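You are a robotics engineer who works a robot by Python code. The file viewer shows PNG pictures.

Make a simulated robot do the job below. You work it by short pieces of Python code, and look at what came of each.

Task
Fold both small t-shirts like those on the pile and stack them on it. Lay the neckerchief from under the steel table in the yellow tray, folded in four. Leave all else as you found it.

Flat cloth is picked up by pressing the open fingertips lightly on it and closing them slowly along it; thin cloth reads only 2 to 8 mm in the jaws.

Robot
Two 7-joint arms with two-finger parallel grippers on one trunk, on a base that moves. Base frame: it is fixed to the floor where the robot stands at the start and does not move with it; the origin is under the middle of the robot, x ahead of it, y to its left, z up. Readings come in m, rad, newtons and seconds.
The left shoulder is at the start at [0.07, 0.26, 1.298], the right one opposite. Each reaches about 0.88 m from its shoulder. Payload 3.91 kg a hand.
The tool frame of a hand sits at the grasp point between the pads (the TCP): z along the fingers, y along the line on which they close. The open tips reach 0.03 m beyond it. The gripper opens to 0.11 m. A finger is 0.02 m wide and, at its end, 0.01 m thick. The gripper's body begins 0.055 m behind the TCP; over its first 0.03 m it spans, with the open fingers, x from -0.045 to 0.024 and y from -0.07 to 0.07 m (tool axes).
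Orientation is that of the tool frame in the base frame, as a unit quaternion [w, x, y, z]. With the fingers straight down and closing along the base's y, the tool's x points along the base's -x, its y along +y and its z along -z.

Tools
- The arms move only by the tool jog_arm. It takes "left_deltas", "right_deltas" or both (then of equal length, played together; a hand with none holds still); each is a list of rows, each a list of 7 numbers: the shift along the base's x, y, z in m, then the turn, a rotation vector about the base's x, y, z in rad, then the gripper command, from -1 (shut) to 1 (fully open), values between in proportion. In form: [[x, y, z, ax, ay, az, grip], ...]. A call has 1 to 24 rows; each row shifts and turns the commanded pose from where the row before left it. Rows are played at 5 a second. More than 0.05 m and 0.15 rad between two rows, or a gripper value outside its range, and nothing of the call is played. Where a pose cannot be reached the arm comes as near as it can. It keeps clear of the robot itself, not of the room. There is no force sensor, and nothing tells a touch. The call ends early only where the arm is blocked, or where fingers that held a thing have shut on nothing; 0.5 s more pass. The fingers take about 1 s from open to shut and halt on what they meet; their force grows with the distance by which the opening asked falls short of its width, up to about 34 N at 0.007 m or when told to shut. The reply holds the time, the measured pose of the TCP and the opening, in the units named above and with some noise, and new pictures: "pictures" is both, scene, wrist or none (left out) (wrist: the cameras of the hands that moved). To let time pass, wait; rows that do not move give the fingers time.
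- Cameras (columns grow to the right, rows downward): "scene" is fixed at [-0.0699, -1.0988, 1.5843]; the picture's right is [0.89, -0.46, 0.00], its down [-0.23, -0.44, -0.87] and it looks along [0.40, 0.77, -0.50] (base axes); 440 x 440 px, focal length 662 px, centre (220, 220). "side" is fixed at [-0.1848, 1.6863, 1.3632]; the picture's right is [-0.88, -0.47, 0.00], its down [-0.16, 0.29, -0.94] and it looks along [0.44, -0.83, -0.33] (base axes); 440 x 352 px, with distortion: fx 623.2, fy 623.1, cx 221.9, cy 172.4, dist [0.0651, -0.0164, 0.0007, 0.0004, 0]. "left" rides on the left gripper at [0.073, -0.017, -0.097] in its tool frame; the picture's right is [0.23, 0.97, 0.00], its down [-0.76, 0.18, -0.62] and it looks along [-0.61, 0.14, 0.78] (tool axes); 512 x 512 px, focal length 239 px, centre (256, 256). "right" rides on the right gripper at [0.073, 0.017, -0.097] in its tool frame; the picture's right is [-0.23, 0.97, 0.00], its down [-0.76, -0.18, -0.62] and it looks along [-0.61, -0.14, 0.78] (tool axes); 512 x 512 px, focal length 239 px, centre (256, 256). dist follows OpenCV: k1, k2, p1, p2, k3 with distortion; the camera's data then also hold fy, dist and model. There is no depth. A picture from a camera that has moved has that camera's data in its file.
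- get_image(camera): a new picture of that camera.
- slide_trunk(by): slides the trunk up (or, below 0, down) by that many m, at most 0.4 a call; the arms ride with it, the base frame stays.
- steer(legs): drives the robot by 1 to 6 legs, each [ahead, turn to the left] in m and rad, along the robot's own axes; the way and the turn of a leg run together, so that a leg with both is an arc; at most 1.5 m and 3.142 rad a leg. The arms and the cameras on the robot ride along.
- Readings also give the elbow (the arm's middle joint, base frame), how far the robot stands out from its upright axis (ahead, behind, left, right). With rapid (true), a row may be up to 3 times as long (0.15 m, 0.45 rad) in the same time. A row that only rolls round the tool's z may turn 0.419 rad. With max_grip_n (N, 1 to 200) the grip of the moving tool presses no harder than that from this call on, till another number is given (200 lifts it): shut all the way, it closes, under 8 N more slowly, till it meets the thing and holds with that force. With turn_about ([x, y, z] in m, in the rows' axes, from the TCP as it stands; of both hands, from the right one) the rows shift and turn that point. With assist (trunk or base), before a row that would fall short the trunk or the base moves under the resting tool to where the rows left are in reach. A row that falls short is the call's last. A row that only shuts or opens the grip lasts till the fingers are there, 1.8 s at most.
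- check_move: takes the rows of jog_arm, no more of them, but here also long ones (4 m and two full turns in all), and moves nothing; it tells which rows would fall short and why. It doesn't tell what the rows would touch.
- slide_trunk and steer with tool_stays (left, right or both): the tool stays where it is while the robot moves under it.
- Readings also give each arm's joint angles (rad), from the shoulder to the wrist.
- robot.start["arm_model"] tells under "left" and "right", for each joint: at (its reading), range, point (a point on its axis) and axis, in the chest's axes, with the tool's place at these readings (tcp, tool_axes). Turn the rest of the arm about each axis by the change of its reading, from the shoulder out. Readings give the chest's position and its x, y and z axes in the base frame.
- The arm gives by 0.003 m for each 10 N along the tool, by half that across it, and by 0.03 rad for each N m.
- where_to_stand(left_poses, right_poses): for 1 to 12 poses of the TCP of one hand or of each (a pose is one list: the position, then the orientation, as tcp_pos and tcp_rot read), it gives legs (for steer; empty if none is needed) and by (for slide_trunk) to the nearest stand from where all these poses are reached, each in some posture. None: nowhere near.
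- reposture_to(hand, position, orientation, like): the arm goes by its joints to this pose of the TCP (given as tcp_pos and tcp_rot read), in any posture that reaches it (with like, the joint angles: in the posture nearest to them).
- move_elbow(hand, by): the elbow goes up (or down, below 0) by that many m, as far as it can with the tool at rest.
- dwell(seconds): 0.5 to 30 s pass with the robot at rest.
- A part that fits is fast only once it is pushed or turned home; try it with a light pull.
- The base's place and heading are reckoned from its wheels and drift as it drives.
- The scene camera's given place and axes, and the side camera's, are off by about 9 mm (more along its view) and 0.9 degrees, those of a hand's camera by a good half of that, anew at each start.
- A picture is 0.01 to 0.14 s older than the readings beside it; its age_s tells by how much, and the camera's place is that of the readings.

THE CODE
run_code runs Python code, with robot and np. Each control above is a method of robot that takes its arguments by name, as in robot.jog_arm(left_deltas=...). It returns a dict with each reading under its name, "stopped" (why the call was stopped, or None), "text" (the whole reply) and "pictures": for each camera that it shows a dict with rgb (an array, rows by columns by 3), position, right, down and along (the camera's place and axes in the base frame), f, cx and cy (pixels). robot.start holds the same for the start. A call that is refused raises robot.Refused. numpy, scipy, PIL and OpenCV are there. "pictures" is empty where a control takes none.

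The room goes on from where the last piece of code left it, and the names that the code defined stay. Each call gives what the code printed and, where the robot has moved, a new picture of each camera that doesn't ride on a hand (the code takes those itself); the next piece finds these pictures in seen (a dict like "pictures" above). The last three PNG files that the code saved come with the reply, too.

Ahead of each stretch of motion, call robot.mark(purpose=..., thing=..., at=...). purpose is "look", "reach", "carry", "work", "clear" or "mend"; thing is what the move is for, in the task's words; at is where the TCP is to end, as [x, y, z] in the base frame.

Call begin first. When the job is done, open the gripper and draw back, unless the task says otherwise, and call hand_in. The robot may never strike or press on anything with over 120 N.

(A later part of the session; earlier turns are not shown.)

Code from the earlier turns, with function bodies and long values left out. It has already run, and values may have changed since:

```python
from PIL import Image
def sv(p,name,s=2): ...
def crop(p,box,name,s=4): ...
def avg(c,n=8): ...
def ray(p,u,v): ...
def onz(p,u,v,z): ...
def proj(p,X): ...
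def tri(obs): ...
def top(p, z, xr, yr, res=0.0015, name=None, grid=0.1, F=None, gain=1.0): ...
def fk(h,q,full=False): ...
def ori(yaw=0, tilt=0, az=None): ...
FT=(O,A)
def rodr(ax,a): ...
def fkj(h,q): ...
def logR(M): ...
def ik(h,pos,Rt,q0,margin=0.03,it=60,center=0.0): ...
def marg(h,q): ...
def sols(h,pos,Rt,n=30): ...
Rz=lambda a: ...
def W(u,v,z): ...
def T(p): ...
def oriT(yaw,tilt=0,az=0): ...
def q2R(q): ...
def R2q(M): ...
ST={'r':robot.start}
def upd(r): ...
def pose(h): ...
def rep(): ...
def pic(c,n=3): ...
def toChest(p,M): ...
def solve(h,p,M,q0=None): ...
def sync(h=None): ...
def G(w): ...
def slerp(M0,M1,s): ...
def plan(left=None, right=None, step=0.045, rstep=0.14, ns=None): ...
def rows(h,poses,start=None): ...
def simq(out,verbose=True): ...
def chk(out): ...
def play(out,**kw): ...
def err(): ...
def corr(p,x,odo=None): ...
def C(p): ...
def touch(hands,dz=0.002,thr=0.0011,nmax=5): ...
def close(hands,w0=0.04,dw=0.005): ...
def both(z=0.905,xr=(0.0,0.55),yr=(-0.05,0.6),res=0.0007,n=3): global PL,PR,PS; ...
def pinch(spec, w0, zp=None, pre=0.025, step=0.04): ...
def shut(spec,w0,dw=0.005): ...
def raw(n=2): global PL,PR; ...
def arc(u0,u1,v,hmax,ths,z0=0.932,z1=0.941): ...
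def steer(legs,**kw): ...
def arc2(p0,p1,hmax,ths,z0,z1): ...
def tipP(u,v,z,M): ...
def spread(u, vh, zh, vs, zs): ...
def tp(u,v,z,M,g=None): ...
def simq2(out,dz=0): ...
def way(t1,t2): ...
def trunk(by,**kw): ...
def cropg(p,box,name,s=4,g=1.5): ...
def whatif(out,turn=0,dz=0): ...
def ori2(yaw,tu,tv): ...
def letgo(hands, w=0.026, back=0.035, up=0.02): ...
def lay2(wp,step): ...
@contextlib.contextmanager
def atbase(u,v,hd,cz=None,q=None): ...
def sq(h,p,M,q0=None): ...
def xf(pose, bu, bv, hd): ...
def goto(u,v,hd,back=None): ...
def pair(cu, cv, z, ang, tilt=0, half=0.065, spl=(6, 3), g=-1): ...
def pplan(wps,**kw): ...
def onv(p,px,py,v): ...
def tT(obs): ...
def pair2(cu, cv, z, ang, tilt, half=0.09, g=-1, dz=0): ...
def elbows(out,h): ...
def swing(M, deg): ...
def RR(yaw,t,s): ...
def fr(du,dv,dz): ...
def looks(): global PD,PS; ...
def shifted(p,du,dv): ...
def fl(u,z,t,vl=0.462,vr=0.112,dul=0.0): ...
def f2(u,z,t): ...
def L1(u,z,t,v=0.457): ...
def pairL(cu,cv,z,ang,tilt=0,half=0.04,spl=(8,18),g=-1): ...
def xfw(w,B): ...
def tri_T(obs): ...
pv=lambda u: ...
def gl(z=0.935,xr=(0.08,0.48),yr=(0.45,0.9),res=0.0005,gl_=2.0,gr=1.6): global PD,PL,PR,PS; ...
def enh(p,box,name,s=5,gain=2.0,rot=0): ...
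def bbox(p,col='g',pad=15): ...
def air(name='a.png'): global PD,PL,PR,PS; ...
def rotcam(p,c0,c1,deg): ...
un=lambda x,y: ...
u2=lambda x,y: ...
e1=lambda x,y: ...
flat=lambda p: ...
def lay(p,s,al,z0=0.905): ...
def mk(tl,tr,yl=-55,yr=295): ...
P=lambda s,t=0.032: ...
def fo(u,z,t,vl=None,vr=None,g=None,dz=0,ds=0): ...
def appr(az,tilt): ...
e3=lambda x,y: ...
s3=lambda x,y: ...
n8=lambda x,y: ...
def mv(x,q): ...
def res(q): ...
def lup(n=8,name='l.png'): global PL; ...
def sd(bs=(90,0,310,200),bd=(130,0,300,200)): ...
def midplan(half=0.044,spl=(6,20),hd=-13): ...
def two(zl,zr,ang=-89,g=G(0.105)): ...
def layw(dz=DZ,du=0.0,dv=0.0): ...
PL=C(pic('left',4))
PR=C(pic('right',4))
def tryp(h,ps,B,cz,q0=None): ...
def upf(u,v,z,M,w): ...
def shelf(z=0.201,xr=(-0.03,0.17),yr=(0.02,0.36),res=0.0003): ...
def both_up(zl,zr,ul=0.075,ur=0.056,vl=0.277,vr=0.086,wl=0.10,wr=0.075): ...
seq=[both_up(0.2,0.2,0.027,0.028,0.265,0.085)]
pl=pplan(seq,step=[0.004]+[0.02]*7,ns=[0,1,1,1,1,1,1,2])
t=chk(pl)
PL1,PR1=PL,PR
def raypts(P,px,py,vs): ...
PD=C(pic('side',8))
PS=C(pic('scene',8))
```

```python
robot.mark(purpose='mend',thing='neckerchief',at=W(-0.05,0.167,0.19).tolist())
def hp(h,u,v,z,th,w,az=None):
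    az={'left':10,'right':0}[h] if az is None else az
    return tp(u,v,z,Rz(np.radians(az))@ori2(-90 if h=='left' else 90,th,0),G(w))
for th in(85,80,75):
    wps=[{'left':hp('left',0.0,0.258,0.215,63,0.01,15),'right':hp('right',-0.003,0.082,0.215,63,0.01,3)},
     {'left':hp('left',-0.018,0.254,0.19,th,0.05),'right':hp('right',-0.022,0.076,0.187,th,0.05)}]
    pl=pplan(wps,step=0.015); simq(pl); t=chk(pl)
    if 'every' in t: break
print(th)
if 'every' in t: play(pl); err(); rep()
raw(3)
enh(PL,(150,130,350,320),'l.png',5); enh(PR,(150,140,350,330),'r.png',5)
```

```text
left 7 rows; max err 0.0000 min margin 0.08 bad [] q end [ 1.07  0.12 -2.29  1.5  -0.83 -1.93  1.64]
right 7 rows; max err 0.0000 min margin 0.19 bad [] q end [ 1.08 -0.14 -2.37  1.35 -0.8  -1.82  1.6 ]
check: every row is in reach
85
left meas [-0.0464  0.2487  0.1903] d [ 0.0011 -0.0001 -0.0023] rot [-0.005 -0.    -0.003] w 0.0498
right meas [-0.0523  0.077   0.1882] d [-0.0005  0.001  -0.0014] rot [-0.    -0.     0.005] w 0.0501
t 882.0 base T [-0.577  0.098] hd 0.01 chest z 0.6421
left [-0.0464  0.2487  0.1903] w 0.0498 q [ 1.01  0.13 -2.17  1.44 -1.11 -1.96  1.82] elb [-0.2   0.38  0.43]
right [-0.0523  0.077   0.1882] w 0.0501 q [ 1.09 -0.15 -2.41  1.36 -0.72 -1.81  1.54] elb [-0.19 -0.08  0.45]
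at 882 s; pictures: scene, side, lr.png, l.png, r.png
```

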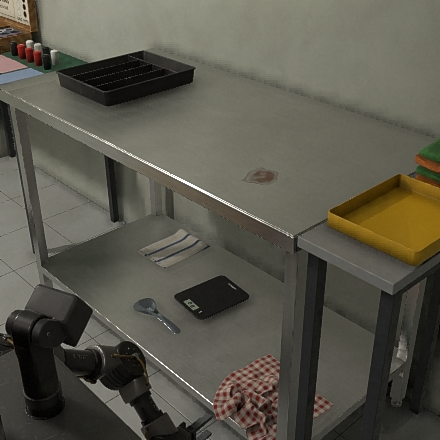

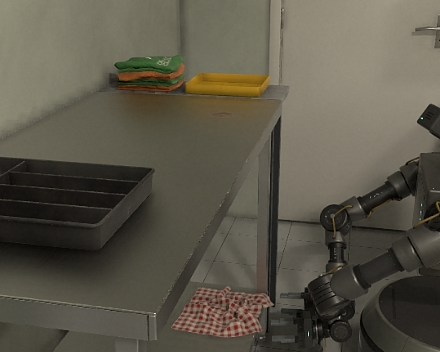

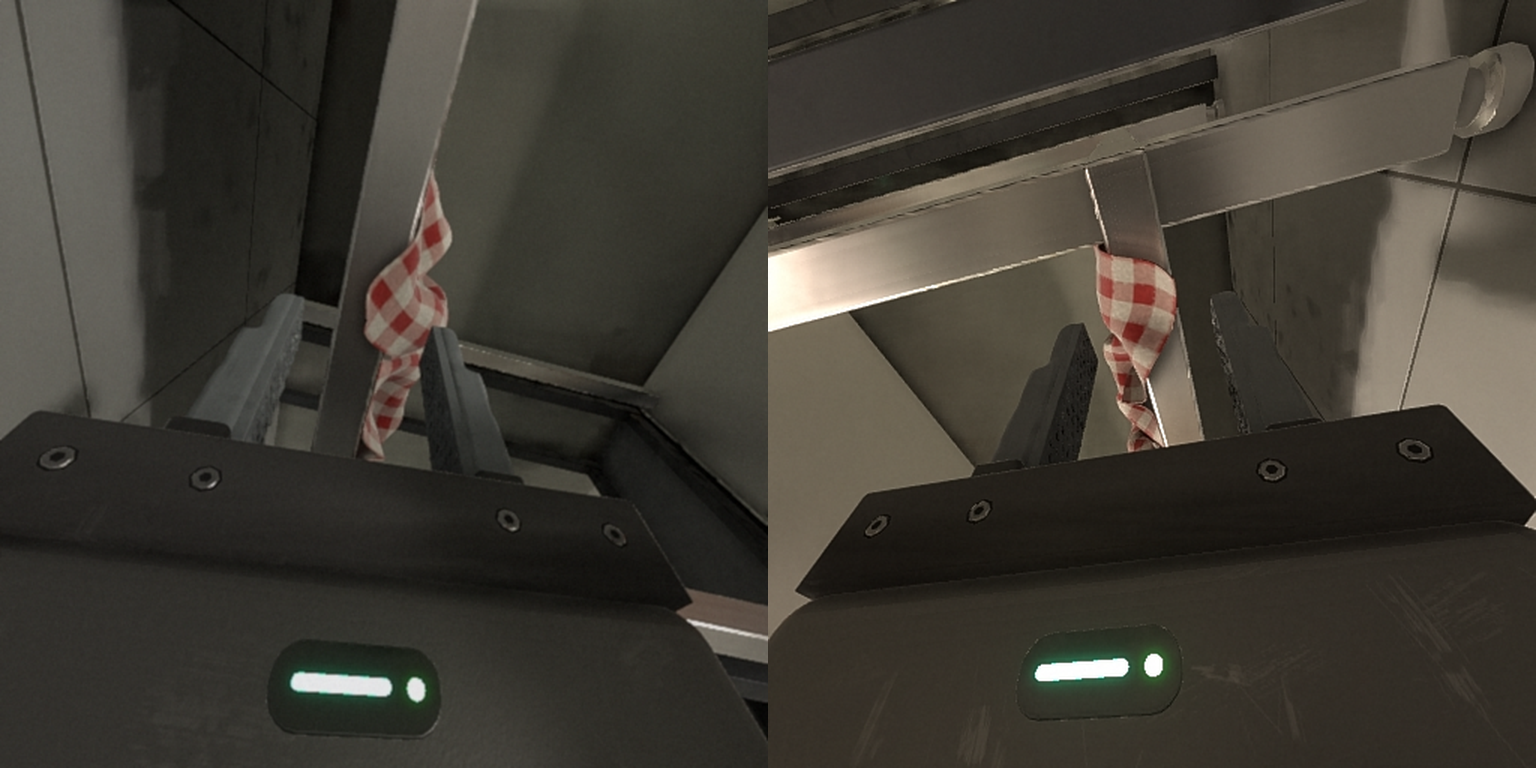

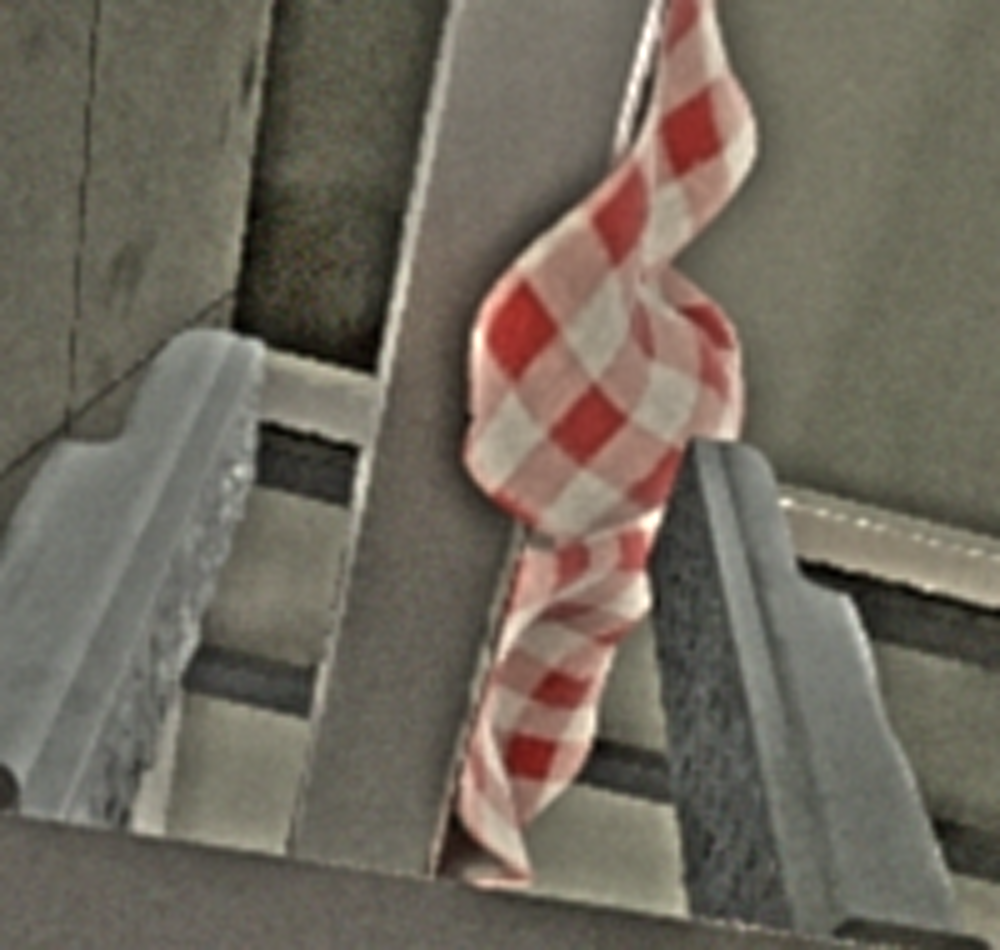

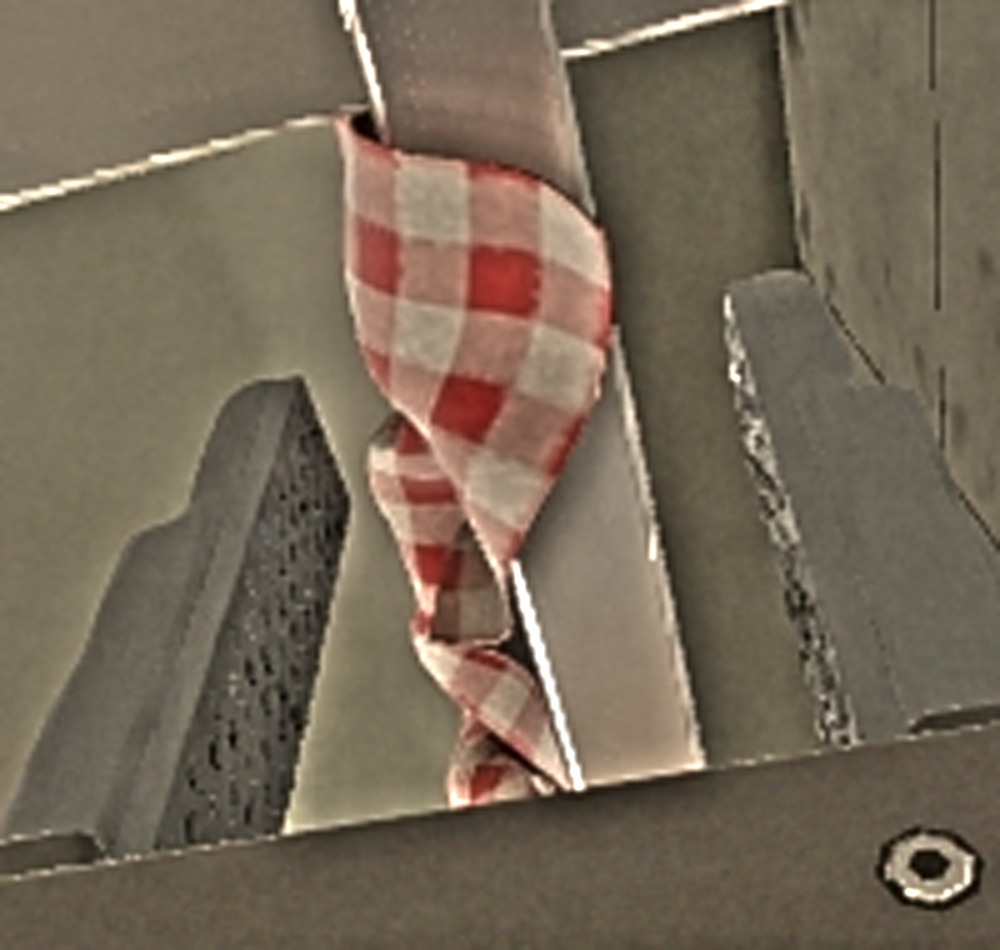

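```python
print('R corner',tT([(PR1,150+875/5,140+205/5),(PR,150+605/5,140+235/5)]))
print('R red1',tT([(PR1,150+665/5,140+305/5),(PR,150+503/5,140+283/5)]))
print('R near 2sq',tT([(PR1,150+805/5,140+358/5),(PR,150+608/5,140+347/5)]))
print('R near 4sq',tT([(PR1,150+755/5,140+525/5),(PR,150+555/5,140+472/5)]))
print('L corner',tT([(PL1,150+240/5,130+492/5),(PL,150+472/5,130+410/5)]))
print('L red1',tT([(PL1,150+350/5,130+425/5),(PL,150+520/5,130+330/5)]))
print('L red2',tT([(PL1,150+510/5,130+330/5),(PL,150+620/5,130+215/5)]))
# shelf edge as the meeting of two planes of sight
def edge(P1,a1,b1,P2,a2,b2,v):
    ns=[];ds=[]
    for P,a,b in((P1,a1,b1),(P2,a2,b2)):
        o,d1=ray(P,*a);_,d2=ray(P,*b); n=np.cross(d1,d2); ns.append(n); ds.append(n@o)
    ev=W(0,1,0)-W(0,0,0); ns.append(ev); ds.append(ev@W(0,v,0))
    return T(np.linalg.solve(np.array(ns),np.array(ds))).round(4)
print('edge L',edge(PL1,(150+628/5,130+5/5),(150+535/5,130+240/5),PL,(150+655/5,130+5/5),(150+440/5,130+870/5),0.27))
print('edge R',edge(PR1,(150+472/5,140+5/5),(150+492/5,140+130/5),PR,(150+345/5,140+5/5),(150+578/5,140+785/5),0.07))
print('lip bottom R',edge(PR1,(150+675/5,140+25/5),(150+750/5,140+750/5),PR,(150+555/5,140+25/5),(150+705/5,140+765/5),0.07))
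```

```text
R corner (array([0.002, 0.07 , 0.17 ]), [0.0004, 0.0004])
R red1 (array([0.02 , 0.081, 0.186]), [0.0004, 0.0004])
R near 2sq (array([0.011, 0.091, 0.172]), [0.0001, 0.0001])
R near 4sq (array([0.008, 0.109, 0.185]), [0.0001, 0.0001])
L corner (array([0.007, 0.253, 0.183]), [0.0005, 0.0005])
L red1 (array([0.018, 0.263, 0.187]), [0.0002, 0.0002])
L red2 (array([0.028, 0.28 , 0.197]), [0.0003, 0.0003])
edge L [0.03  0.27  0.195]
edge R [0.0324 0.07   0.1979]
lip bottom R [0.0329 0.07   0.1698]
at 882 s; pictures: none, as the robot has not moved
```

```python
robot.mark(purpose='reach',thing='neckerchief',at=W(-0.005,0.167,0.2).tolist())
def hh2(u,zl,zr,w): return {'left':hp('left',u-0.0005,0.2555,zl,85,w),'right':hp('right',u+0.0015,0.077,zr,85,w)}
pl=pplan([hh2(-0.008,0.192,0.184,0.05),hh2(0.024,0.192,0.185,0.05),hh2(0.024,0.192,0.185,0.05)],step=0.011)
t=chk(pl)
if 'every' in t: play(pl); err()
raw(3)
enh(PL,(150,130,350,320),'l.png',5); enh(PR,(150,140,350,330),'r.png',5)
```

```text
check: every row is in reach
left meas [-0.0047  0.2506  0.1923] d [ 0.0013  0.0002 -0.0023] rot [-0.005  0.003 -0.004] w 0.0498
right meas [-0.0042  0.0785  0.1862] d [ 0.0002  0.0015 -0.0014] rot [-0.001  0.     0.006] w 0.0501
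at 883 s; pictures: scene, side, lr.png, l.png, r.png
```

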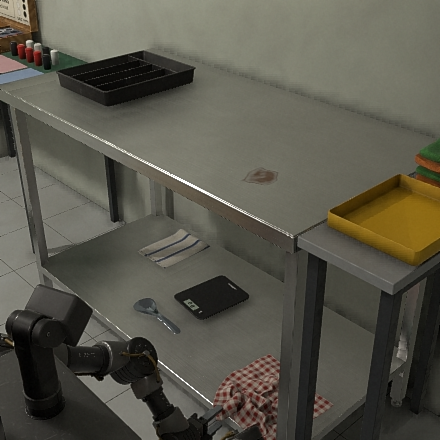

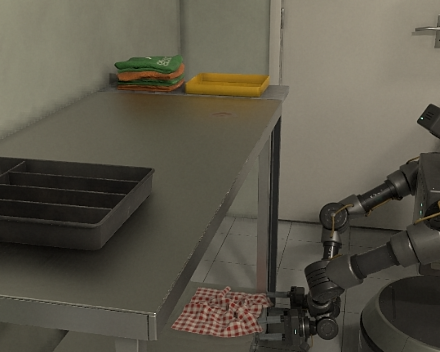

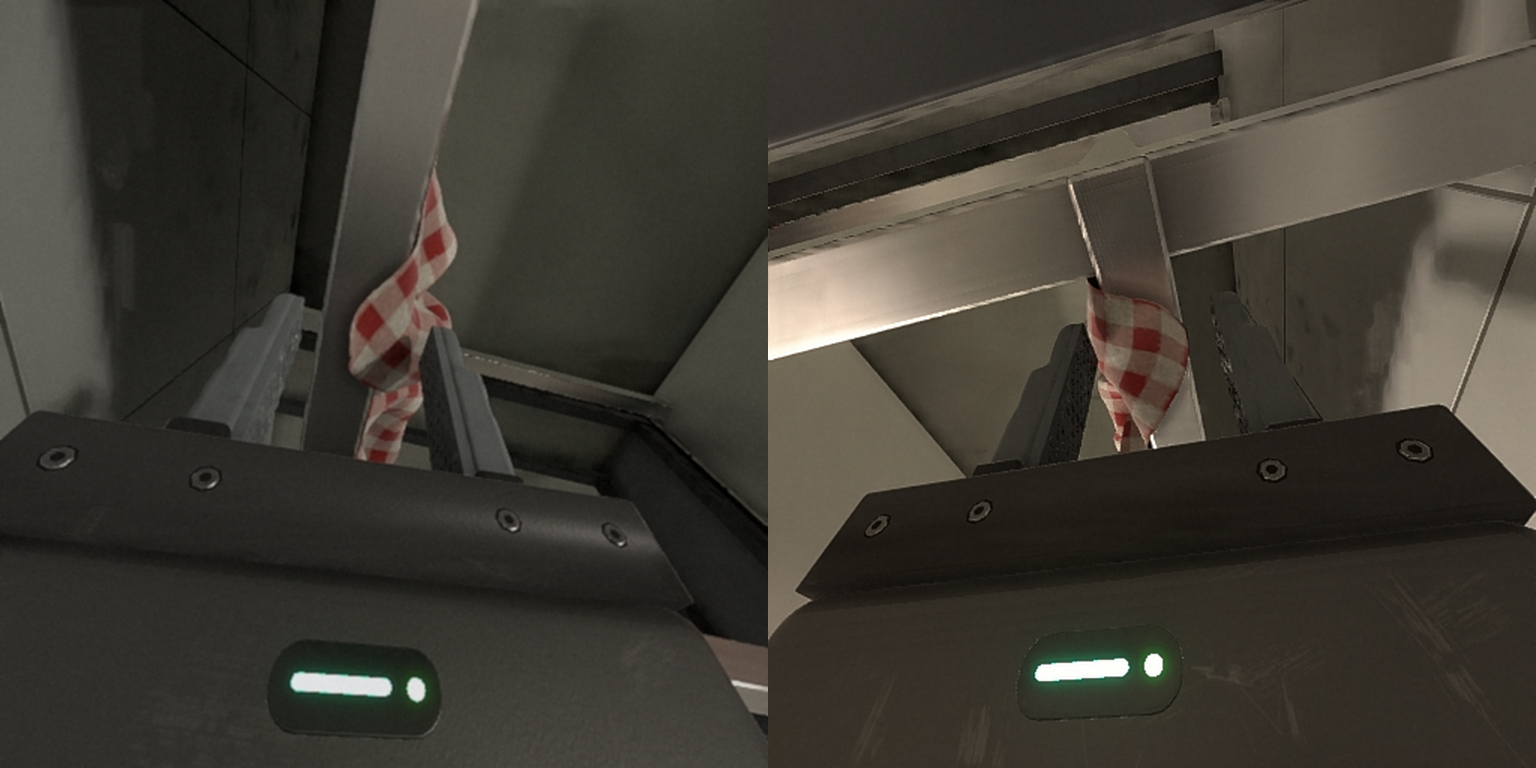

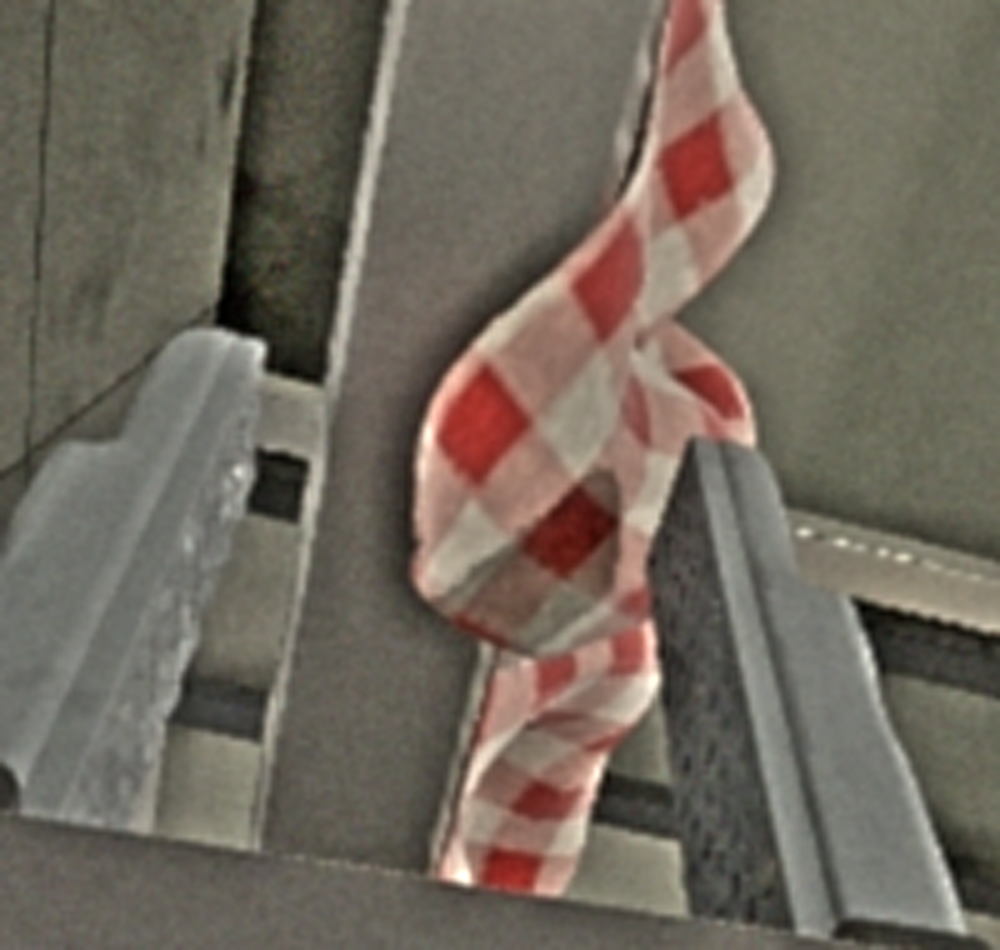

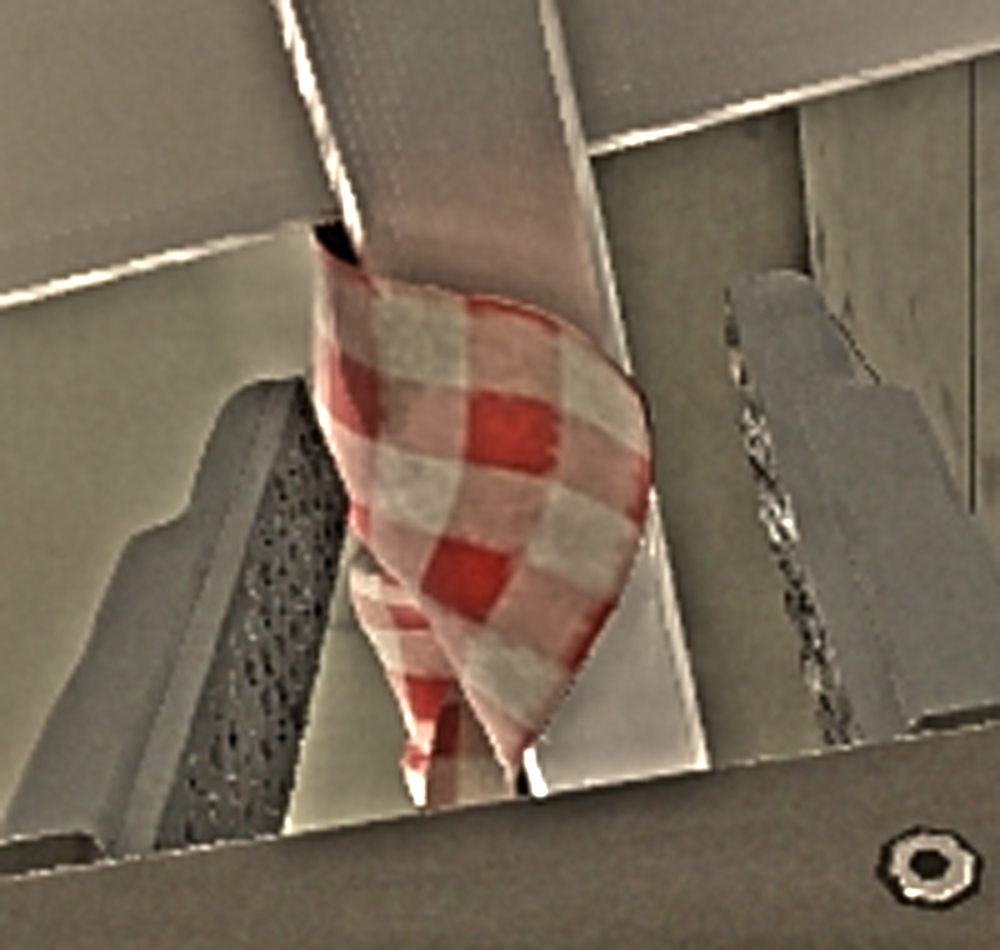

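```python
robot.mark(purpose='work',thing='neckerchief',at=W(-0.005,0.167,0.203).tolist())
pl=pplan([hh2(0.0245,0.198,0.196,0.036),hh2(0.025,0.201,0.201,0.022),hh2(0.025,0.202,0.202,0.013),hh2(0.025,0.202,0.202,0.0)],ns=[2,2,1,2])
t=chk(pl)
if 'every' in t: play(pl); err()
raw(3)
enh(PL,(150,130,350,320),'l.png',5); enh(PR,(150,140,350,330),'r.png',5)
```

```text
check: every row is in reach
left meas [-0.0042  0.2507  0.2023] d [ 0.0007  0.0004 -0.0023] rot [-0.004  0.001 -0.002] w 0.0017
right meas [-0.0039  0.0784  0.2036] d [-0.0005  0.0014 -0.001 ] rot [-0.005  0.003  0.005] w 0.0017
at 890 s; pictures: scene, side, lr.png, l.png, r.png
```

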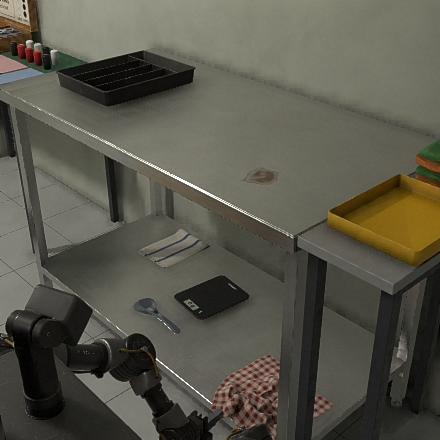

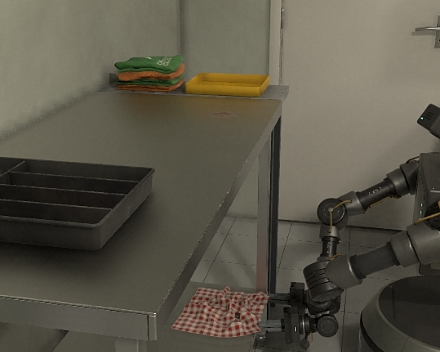

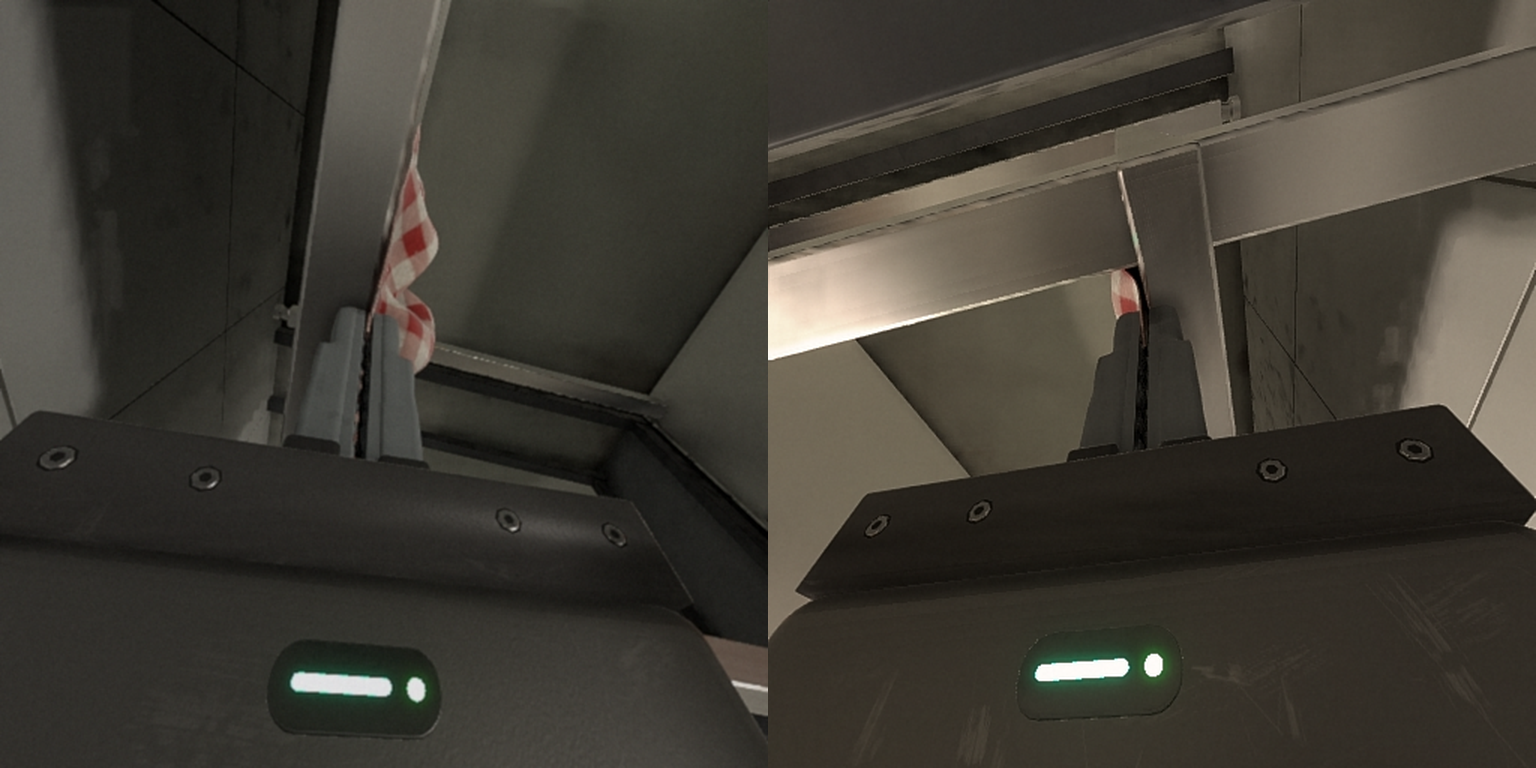

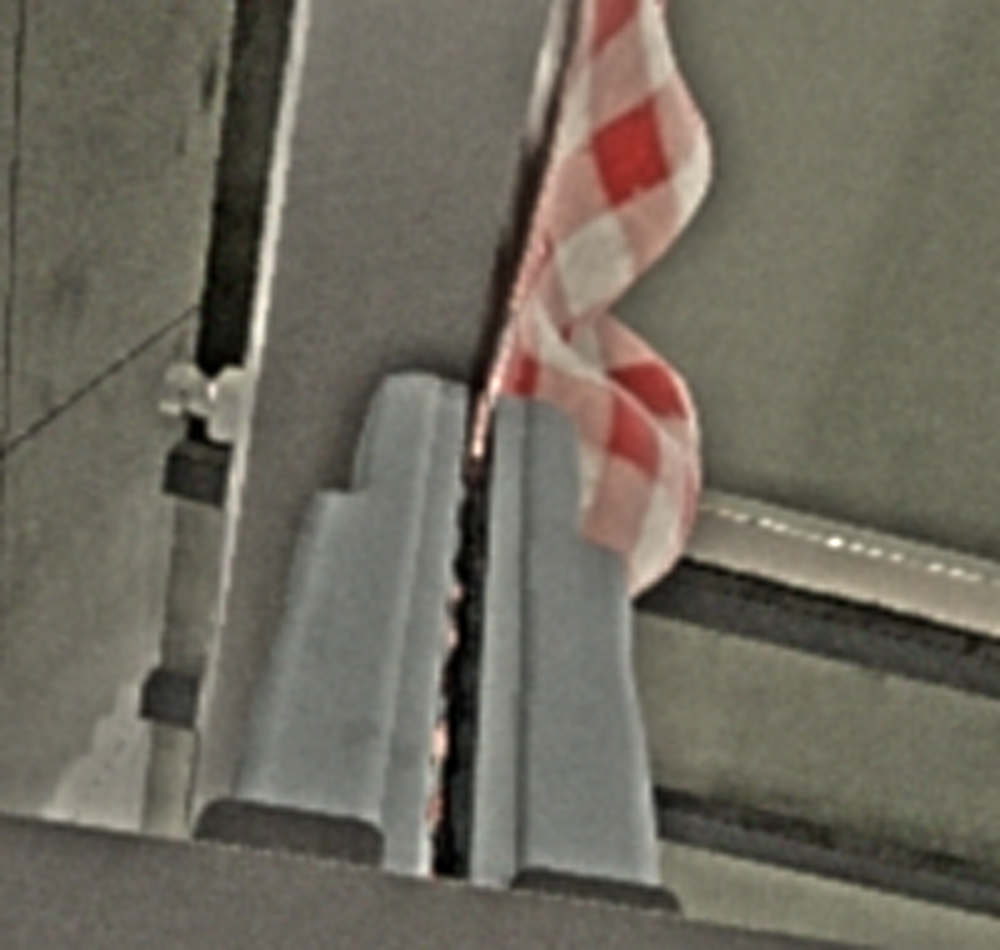

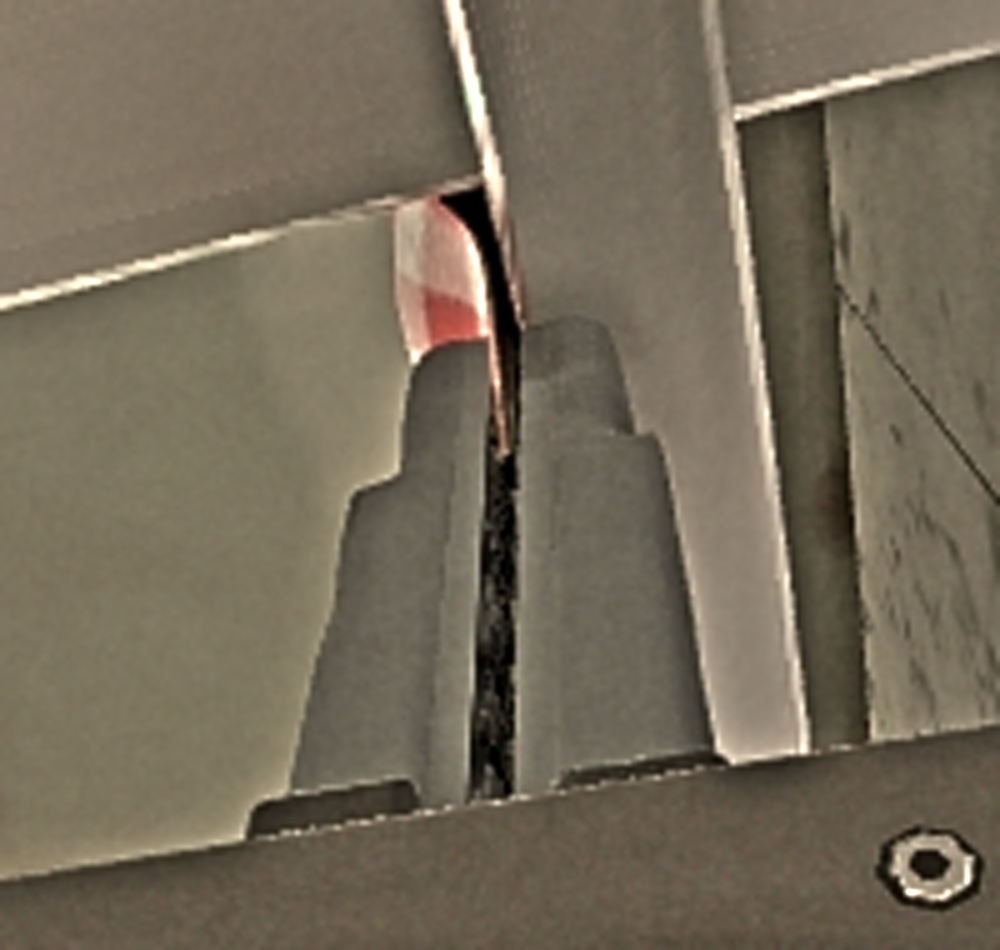

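```python
def nk(u,z,t,vl,vr,spl=(30,12),g=-1,ul=None,zl=None):
    o={}
    for h,s,y,sp,v in(('left',1,-90,spl[0],vl),('right',-1,90,spl[1],vr)):
        M=(ori2(0,t,0)@oriT(0).T)@ori2(y,0,-s*sp)
        o[h]=tp(ul if (h=='left' and ul is not None) else u,v,zl if (h=='left' and zl is not None) else z,M,g)
    return o
wo=[nk(-0.01,0.235,75,0.275,0.095,(-2,3)),nk(-0.06,0.30,52,0.33,0.10,(12,8)),nk(-0.085,0.37,28,0.37,0.10,(24,12))]
pl=pplan(wo,step=0.02,rstep=0.1); simq(pl); t=chk(pl)
```

```text
left 14 rows; max err 0.1333 min margin 0.02 bad [6, 7, 8, 9, 10, 11, 12, 13] q end [ 1.76  0.26 -2.55  2.49 -1.45 -1.38  2.56]
right 14 rows; max err 0.0124 min margin 0.02 bad [13] q end [ 0.41 -0.16 -0.6   2.12 -0.   -1.99 -0.98]
check: left hand would fall short: row 7, 8, 9, 10, 11, 12, 13, 14 (row 7: joint 3, 5 at its end (1 is at the shoulder); short by 0.005 m and 0.035 rad; another posture of the arm reaches the last pose; with assist the robot looks for a place from which the rows are in reach)
right hand would fall short: row 13 (row 13: the arm would meet the robot's body; short by 0.016 m and 0.087 rad; another posture of the arm reaches the last pose; with assist the robot looks for a place from which the rows are in reach)
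at 890 s; pictures: scene, side
```

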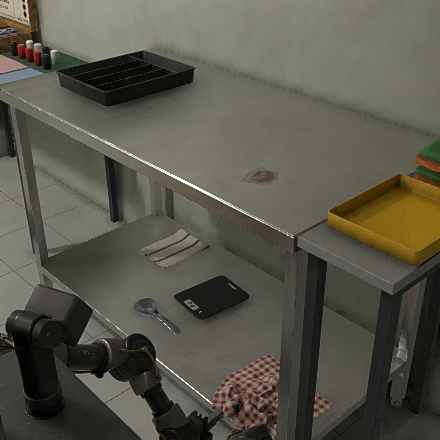

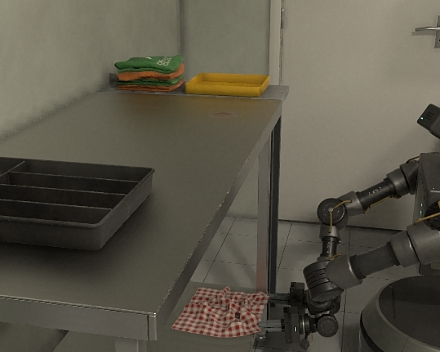

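```python
cands={
'a':[nk(0.01,0.235,65,0.27,0.095,(-5,2)),nk(-0.01,0.29,38,0.31,0.10,(0,6)),nk(-0.07,0.35,24,0.36,0.09,(8,12))],
'b':[nk(0.01,0.235,65,0.27,0.095,(-5,2)),nk(-0.01,0.29,38,0.31,0.10,(4,6)),nk(-0.07,0.35,22,0.35,0.08,(15,12))],
'c':[nk(0.01,0.235,65,0.27,0.095,(-5,2)),nk(-0.02,0.29,38,0.31,0.095,(4,6)),nk(-0.07,0.36,22,0.33,0.055,(20,12))],
}
for k,wo in cands.items():
    print(k); pl=pplan(wo,step=0.02,rstep=0.1); simq(pl); t=chk(pl)
```

```text
a
left 14 rows; max err 0.0000 min margin 0.26 bad [] q end [ 1.75  0.84 -1.92  2.21 -1.07 -0.4   1.25]
right 14 rows; max err 0.0094 min margin 0.02 bad [13] q end [ 0.4  -0.2  -0.5   2.04 -0.   -1.99 -1.07]
check: every row is in reach
b
left 14 rows; max err 0.0000 min margin 0.26 bad [] q end [ 1.65  0.92 -1.79  2.17 -1.02 -0.3   1.11]
right 14 rows; max err 0.0222 min margin 0.02 bad [13] q end [ 0.33 -0.28 -0.33  2.04 -0.21 -1.99 -1.05]
check: every row is in reach
c
left 14 rows; max err 0.0000 min margin 0.26 bad [] q end [ 1.61  0.93 -1.72  2.16 -0.99 -0.26  1.08]
right 14 rows; max err 0.0473 min margin 0.02 bad [12, 13] q end [ 0.27 -0.3  -0.21  2.1  -0.23 -1.99 -1.14]
check: every row is in reach
at 890 s; pictures: scene, side
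```

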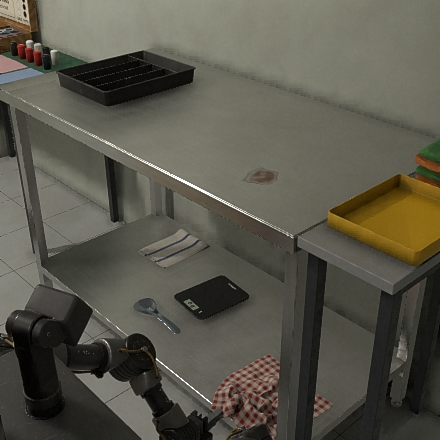

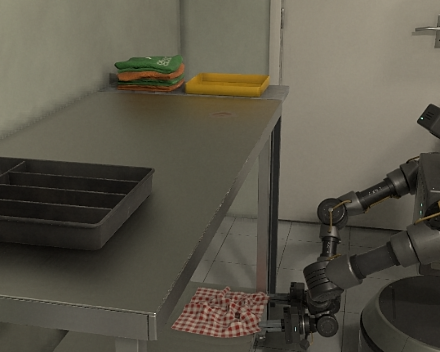

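```python
robot.mark(purpose='carry',thing='neckerchief',at=W(-0.08,0.22,0.38).tolist())
wo=[nk(0.01,0.235,65,0.27,0.095,(-5,2)),nk(-0.01,0.29,38,0.31,0.10,(4,6)),nk(-0.07,0.35,24,0.35,0.085,(14,10))]
pl=pplan(wo,step=0.02,rstep=0.1); t=chk(pl)
if 'every' in t: play(pl); err(); rep(); print(ST['r']['stands out'])
raw(3)
```

```text
check: every row is in reach
left meas [-0.0813  0.3574  0.3746] d [ 0.0005  0.0001 -0.002 ] rot [-0.002 -0.001  0.002] w 0.0017
right meas [-0.0828  0.0814  0.3761] d [-0.0008  0.0016 -0.0009] rot [ 0.001 -0.001  0.007] w 0.0017
t 893.9 base T [-0.577  0.098] hd 0.01 chest z 0.6429
left [-0.0813  0.3574  0.3746] w 0.0017 q [ 1.86  0.85 -2.14  2.2  -0.8  -0.35  1.14] elb [-0.25  0.63  0.7 ]
right [-0.0828  0.0814  0.3761] w 0.0017 q [ 1.7   0.14 -1.83  1.99 -1.23 -0.42  1.79] elb [-0.13 -0.18  0.69]
[0.53, 0.28, 0.61, 0.35]
at 894 s; pictures: scene, side, lr.png
```

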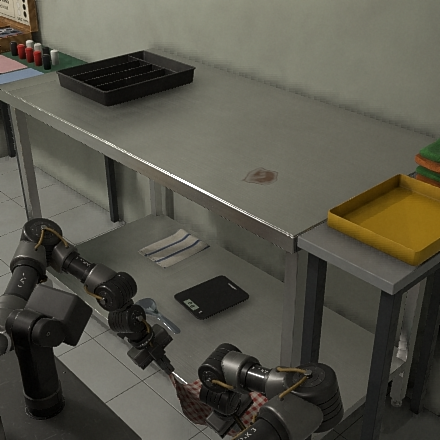

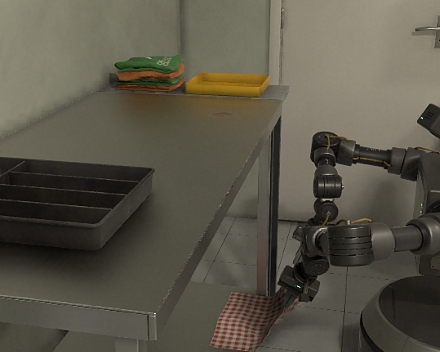

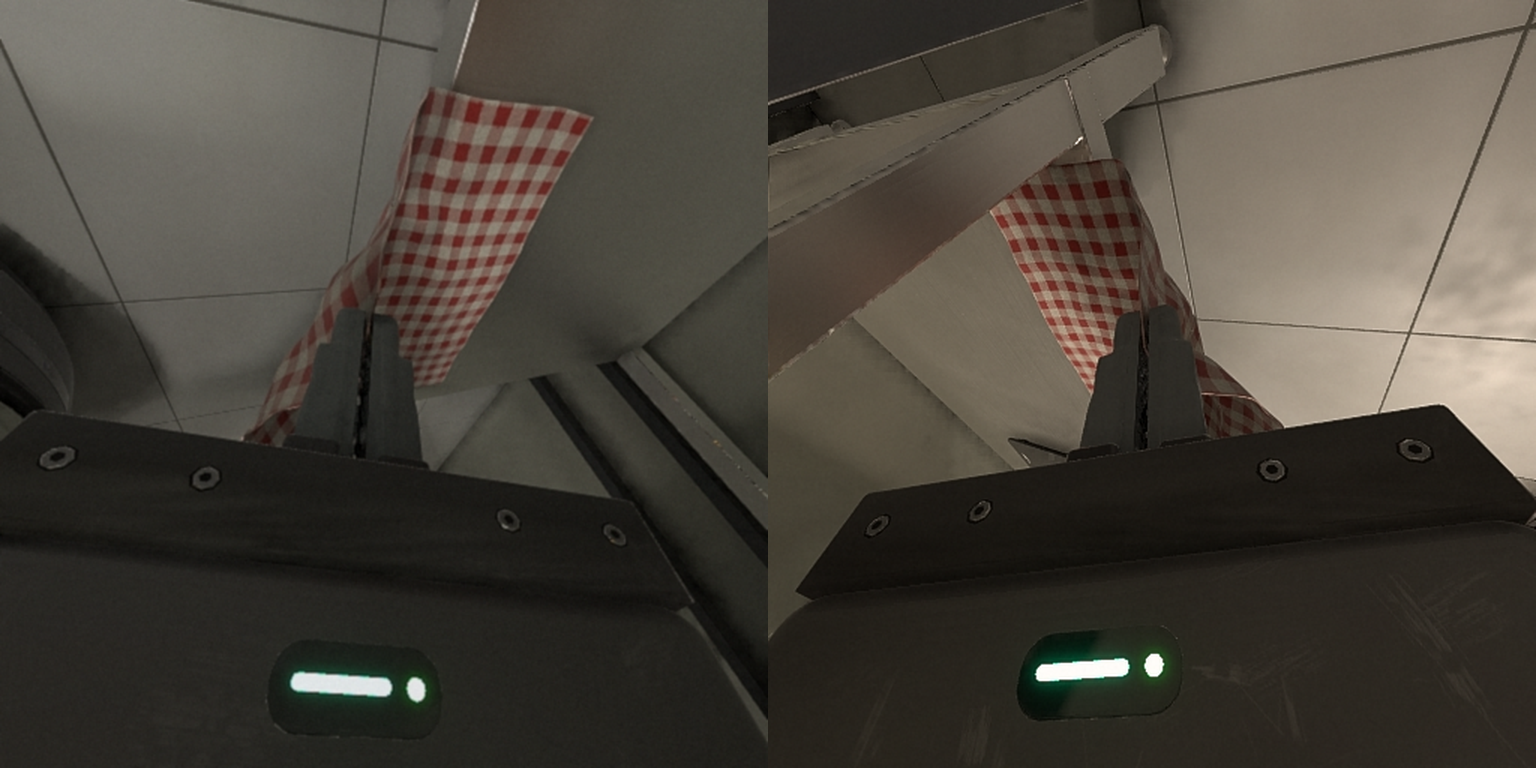

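```python
PD=C(pic('side',6))
ims=[top(P,0.198,(-0.05,0.25),(-0.02,0.45),res=0.0006,F=FT,grid=0.05,gain=1.4) for P in(PL,PR,PD)]
wd,hh=ims[0].size
im=Image.new('RGB',(wd*2,hh*2))
for i,x in enumerate(ims): im.paste(x,((i%2)*wd,(i//2)*hh))
im.save('q.png')
a=T(onz(PL,593/1.5,118/1.5,0.198)); b=T(onz(PL,443/1.5,381/1.5,0.198)); print(a,b,np.linalg.norm(a-b))
```

```text
[0.153984   0.39708565 0.198     ] [0.15594635 0.06698089 0.198     ] 0.33011059590625424
at 894 s; pictures: q.png
```

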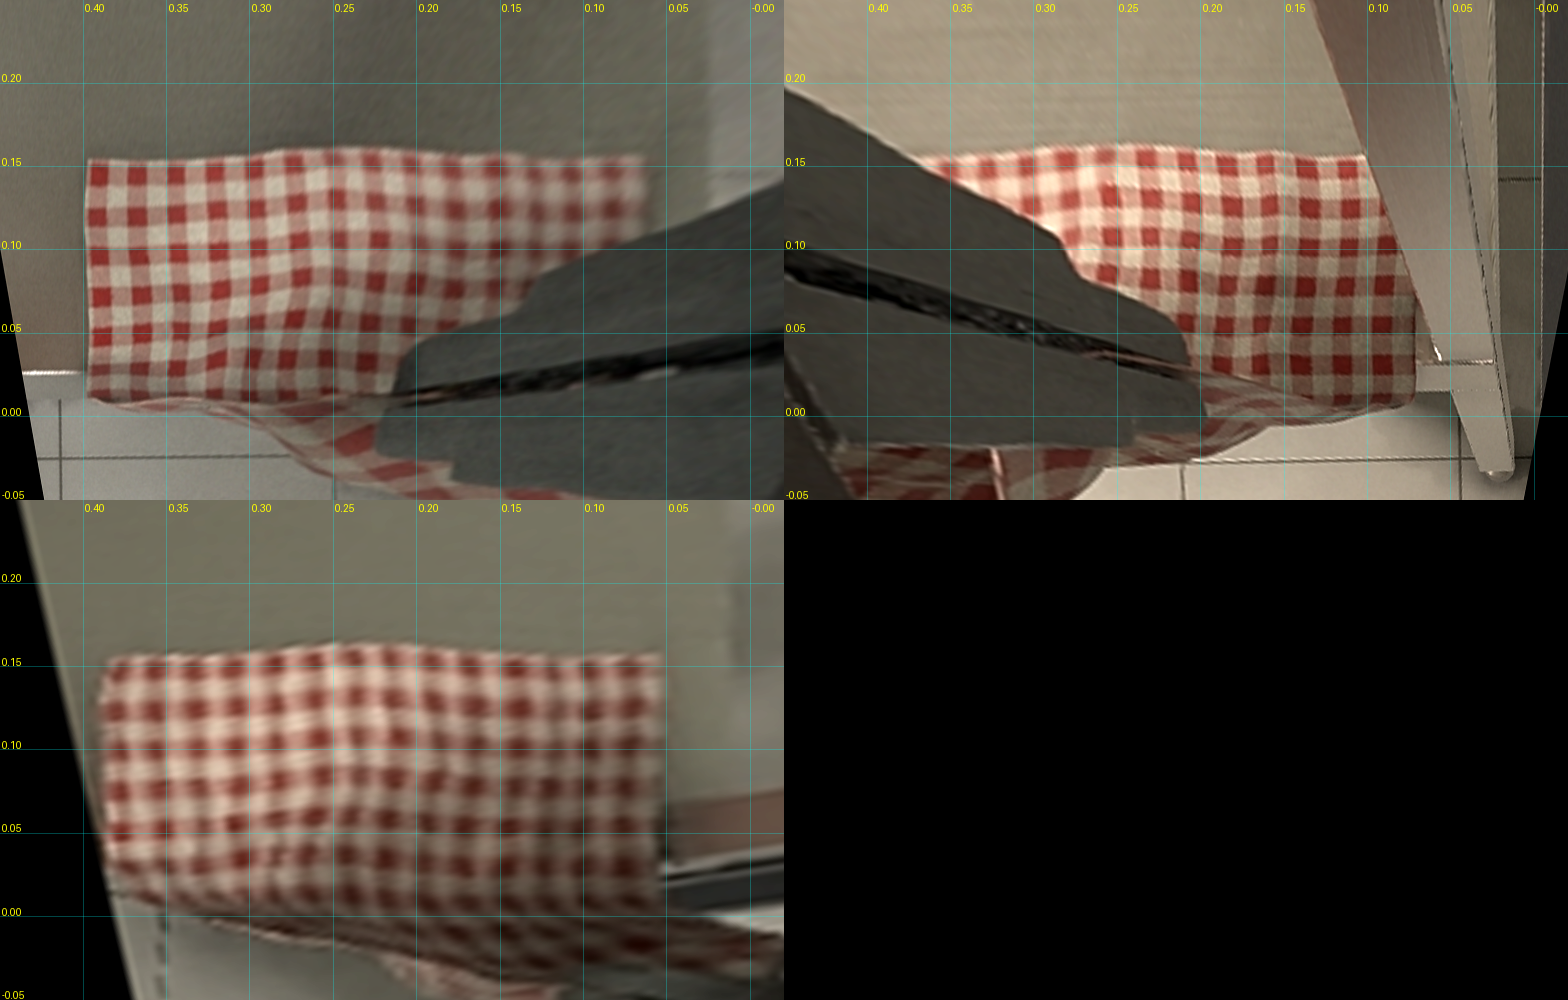

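```python
robot.mark(purpose='carry',thing='neckerchief',at=W(-0.08,0.22,1.06).tolist())
trunk(0.34); trunk(0.34); rep()
raw(2)
# plan the table work from a stand straight ahead
def nq(cu,cv,z,t,ang,D=0.295,spl=(22,12),g=-1): return pair(cu,cv,z,ang,t,D/2,spl,g)
for ang in(0,12,22):
    a=np.radians(ang); e=np.array([np.cos(a),np.sin(a)]); c0=np.array([0.245,0.21])
    P=lambda s,z,t:nq(*(c0+e*s),z,t,ang)
    ws=[P(-0.02,1.24,22),P(0.06,1.16,15),P(0.2,1.04,15),P(0.1,1.02,35),P(0.02,0.915,52)]
    cm=c0+e*0.083
    mp=[pair(*cm,z,ang-90,0,0.05,(8,14)) for z in(1.0,0.905)]
    print('ang',ang)
    for h in('left','right'):
        print(h,[(o[0],o[1]) for o in tryp(h,[w_[h] for w_ in ws+mp],(-0.312,0.10,0.01),1.32)])
```

```text
t 904.1 base T [-0.577  0.098] hd 0.01 chest z 1.3217
left [-0.0811  0.3573  1.054 ] w 0.0017 q [ 1.87  0.85 -2.15  2.2  -0.8  -0.35  1.15] elb [-0.25  0.63  1.38]
right [-0.0825  0.0806  1.0549] w 0.0017 q [ 1.71  0.14 -1.83  1.99 -1.23 -0.42  1.79] elb [-0.13 -0.18  1.37]
ang 0
left [(np.float64(0.0), 0.37), (np.float64(0.0), 0.43), (np.float64(0.0), 0.54), (np.float64(0.0), 0.65), (np.float64(0.0), 0.62), (np.float64(0.1216), 0.02), (np.float64(0.1666), 0.02)]
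right [(np.float64(0.0), 0.42), (np.float64(0.0), 0.43), (np.float64(0.0), 0.24), (np.float64(0.0), 0.47), (np.float64(0.0), 0.67), (np.float64(0.0056), 0.02), (np.float64(0.0), 0.03)]
ang 12
left [(np.float64(0.0), 0.32), (np.float64(0.0), 0.41), (np.float64(0.0), 0.48), (np.float64(0.0), 0.62), (np.float64(0.0), 0.47), (np.float64(0.0322), 0.02), (np.float64(0.051), 0.02)]
right [(np.float64(0.0), 0.45), (np.float64(0.0), 0.44), (np.float64(0.1168), 0.02), (np.float64(0.0944), 0.02), (np.float64(0.1876), 0.02), (np.float64(0.0), 0.07), (np.float64(0.0), 0.06)]
ang 22
left [(np.float64(0.0), 0.18), (np.float64(0.0), 0.38), (np.float64(0.0), 0.48), (np.float64(0.0), 0.49), (np.float64(0.0), 0.39), (np.float64(0.016), 0.02), (np.float64(0.0388), 0.02)]
right [(np.float64(0.0), 0.46), (np.float64(0.0), 0.44), (np.float64(0.2438), 0.02), (np.float64(0.0), 0.57), (np.float64(0.0), 0.85), (np.float64(0.0205), 0.02), (np.float64(0.0), 0.03)]
at 904 s; pictures: scene, side, lr.png
```

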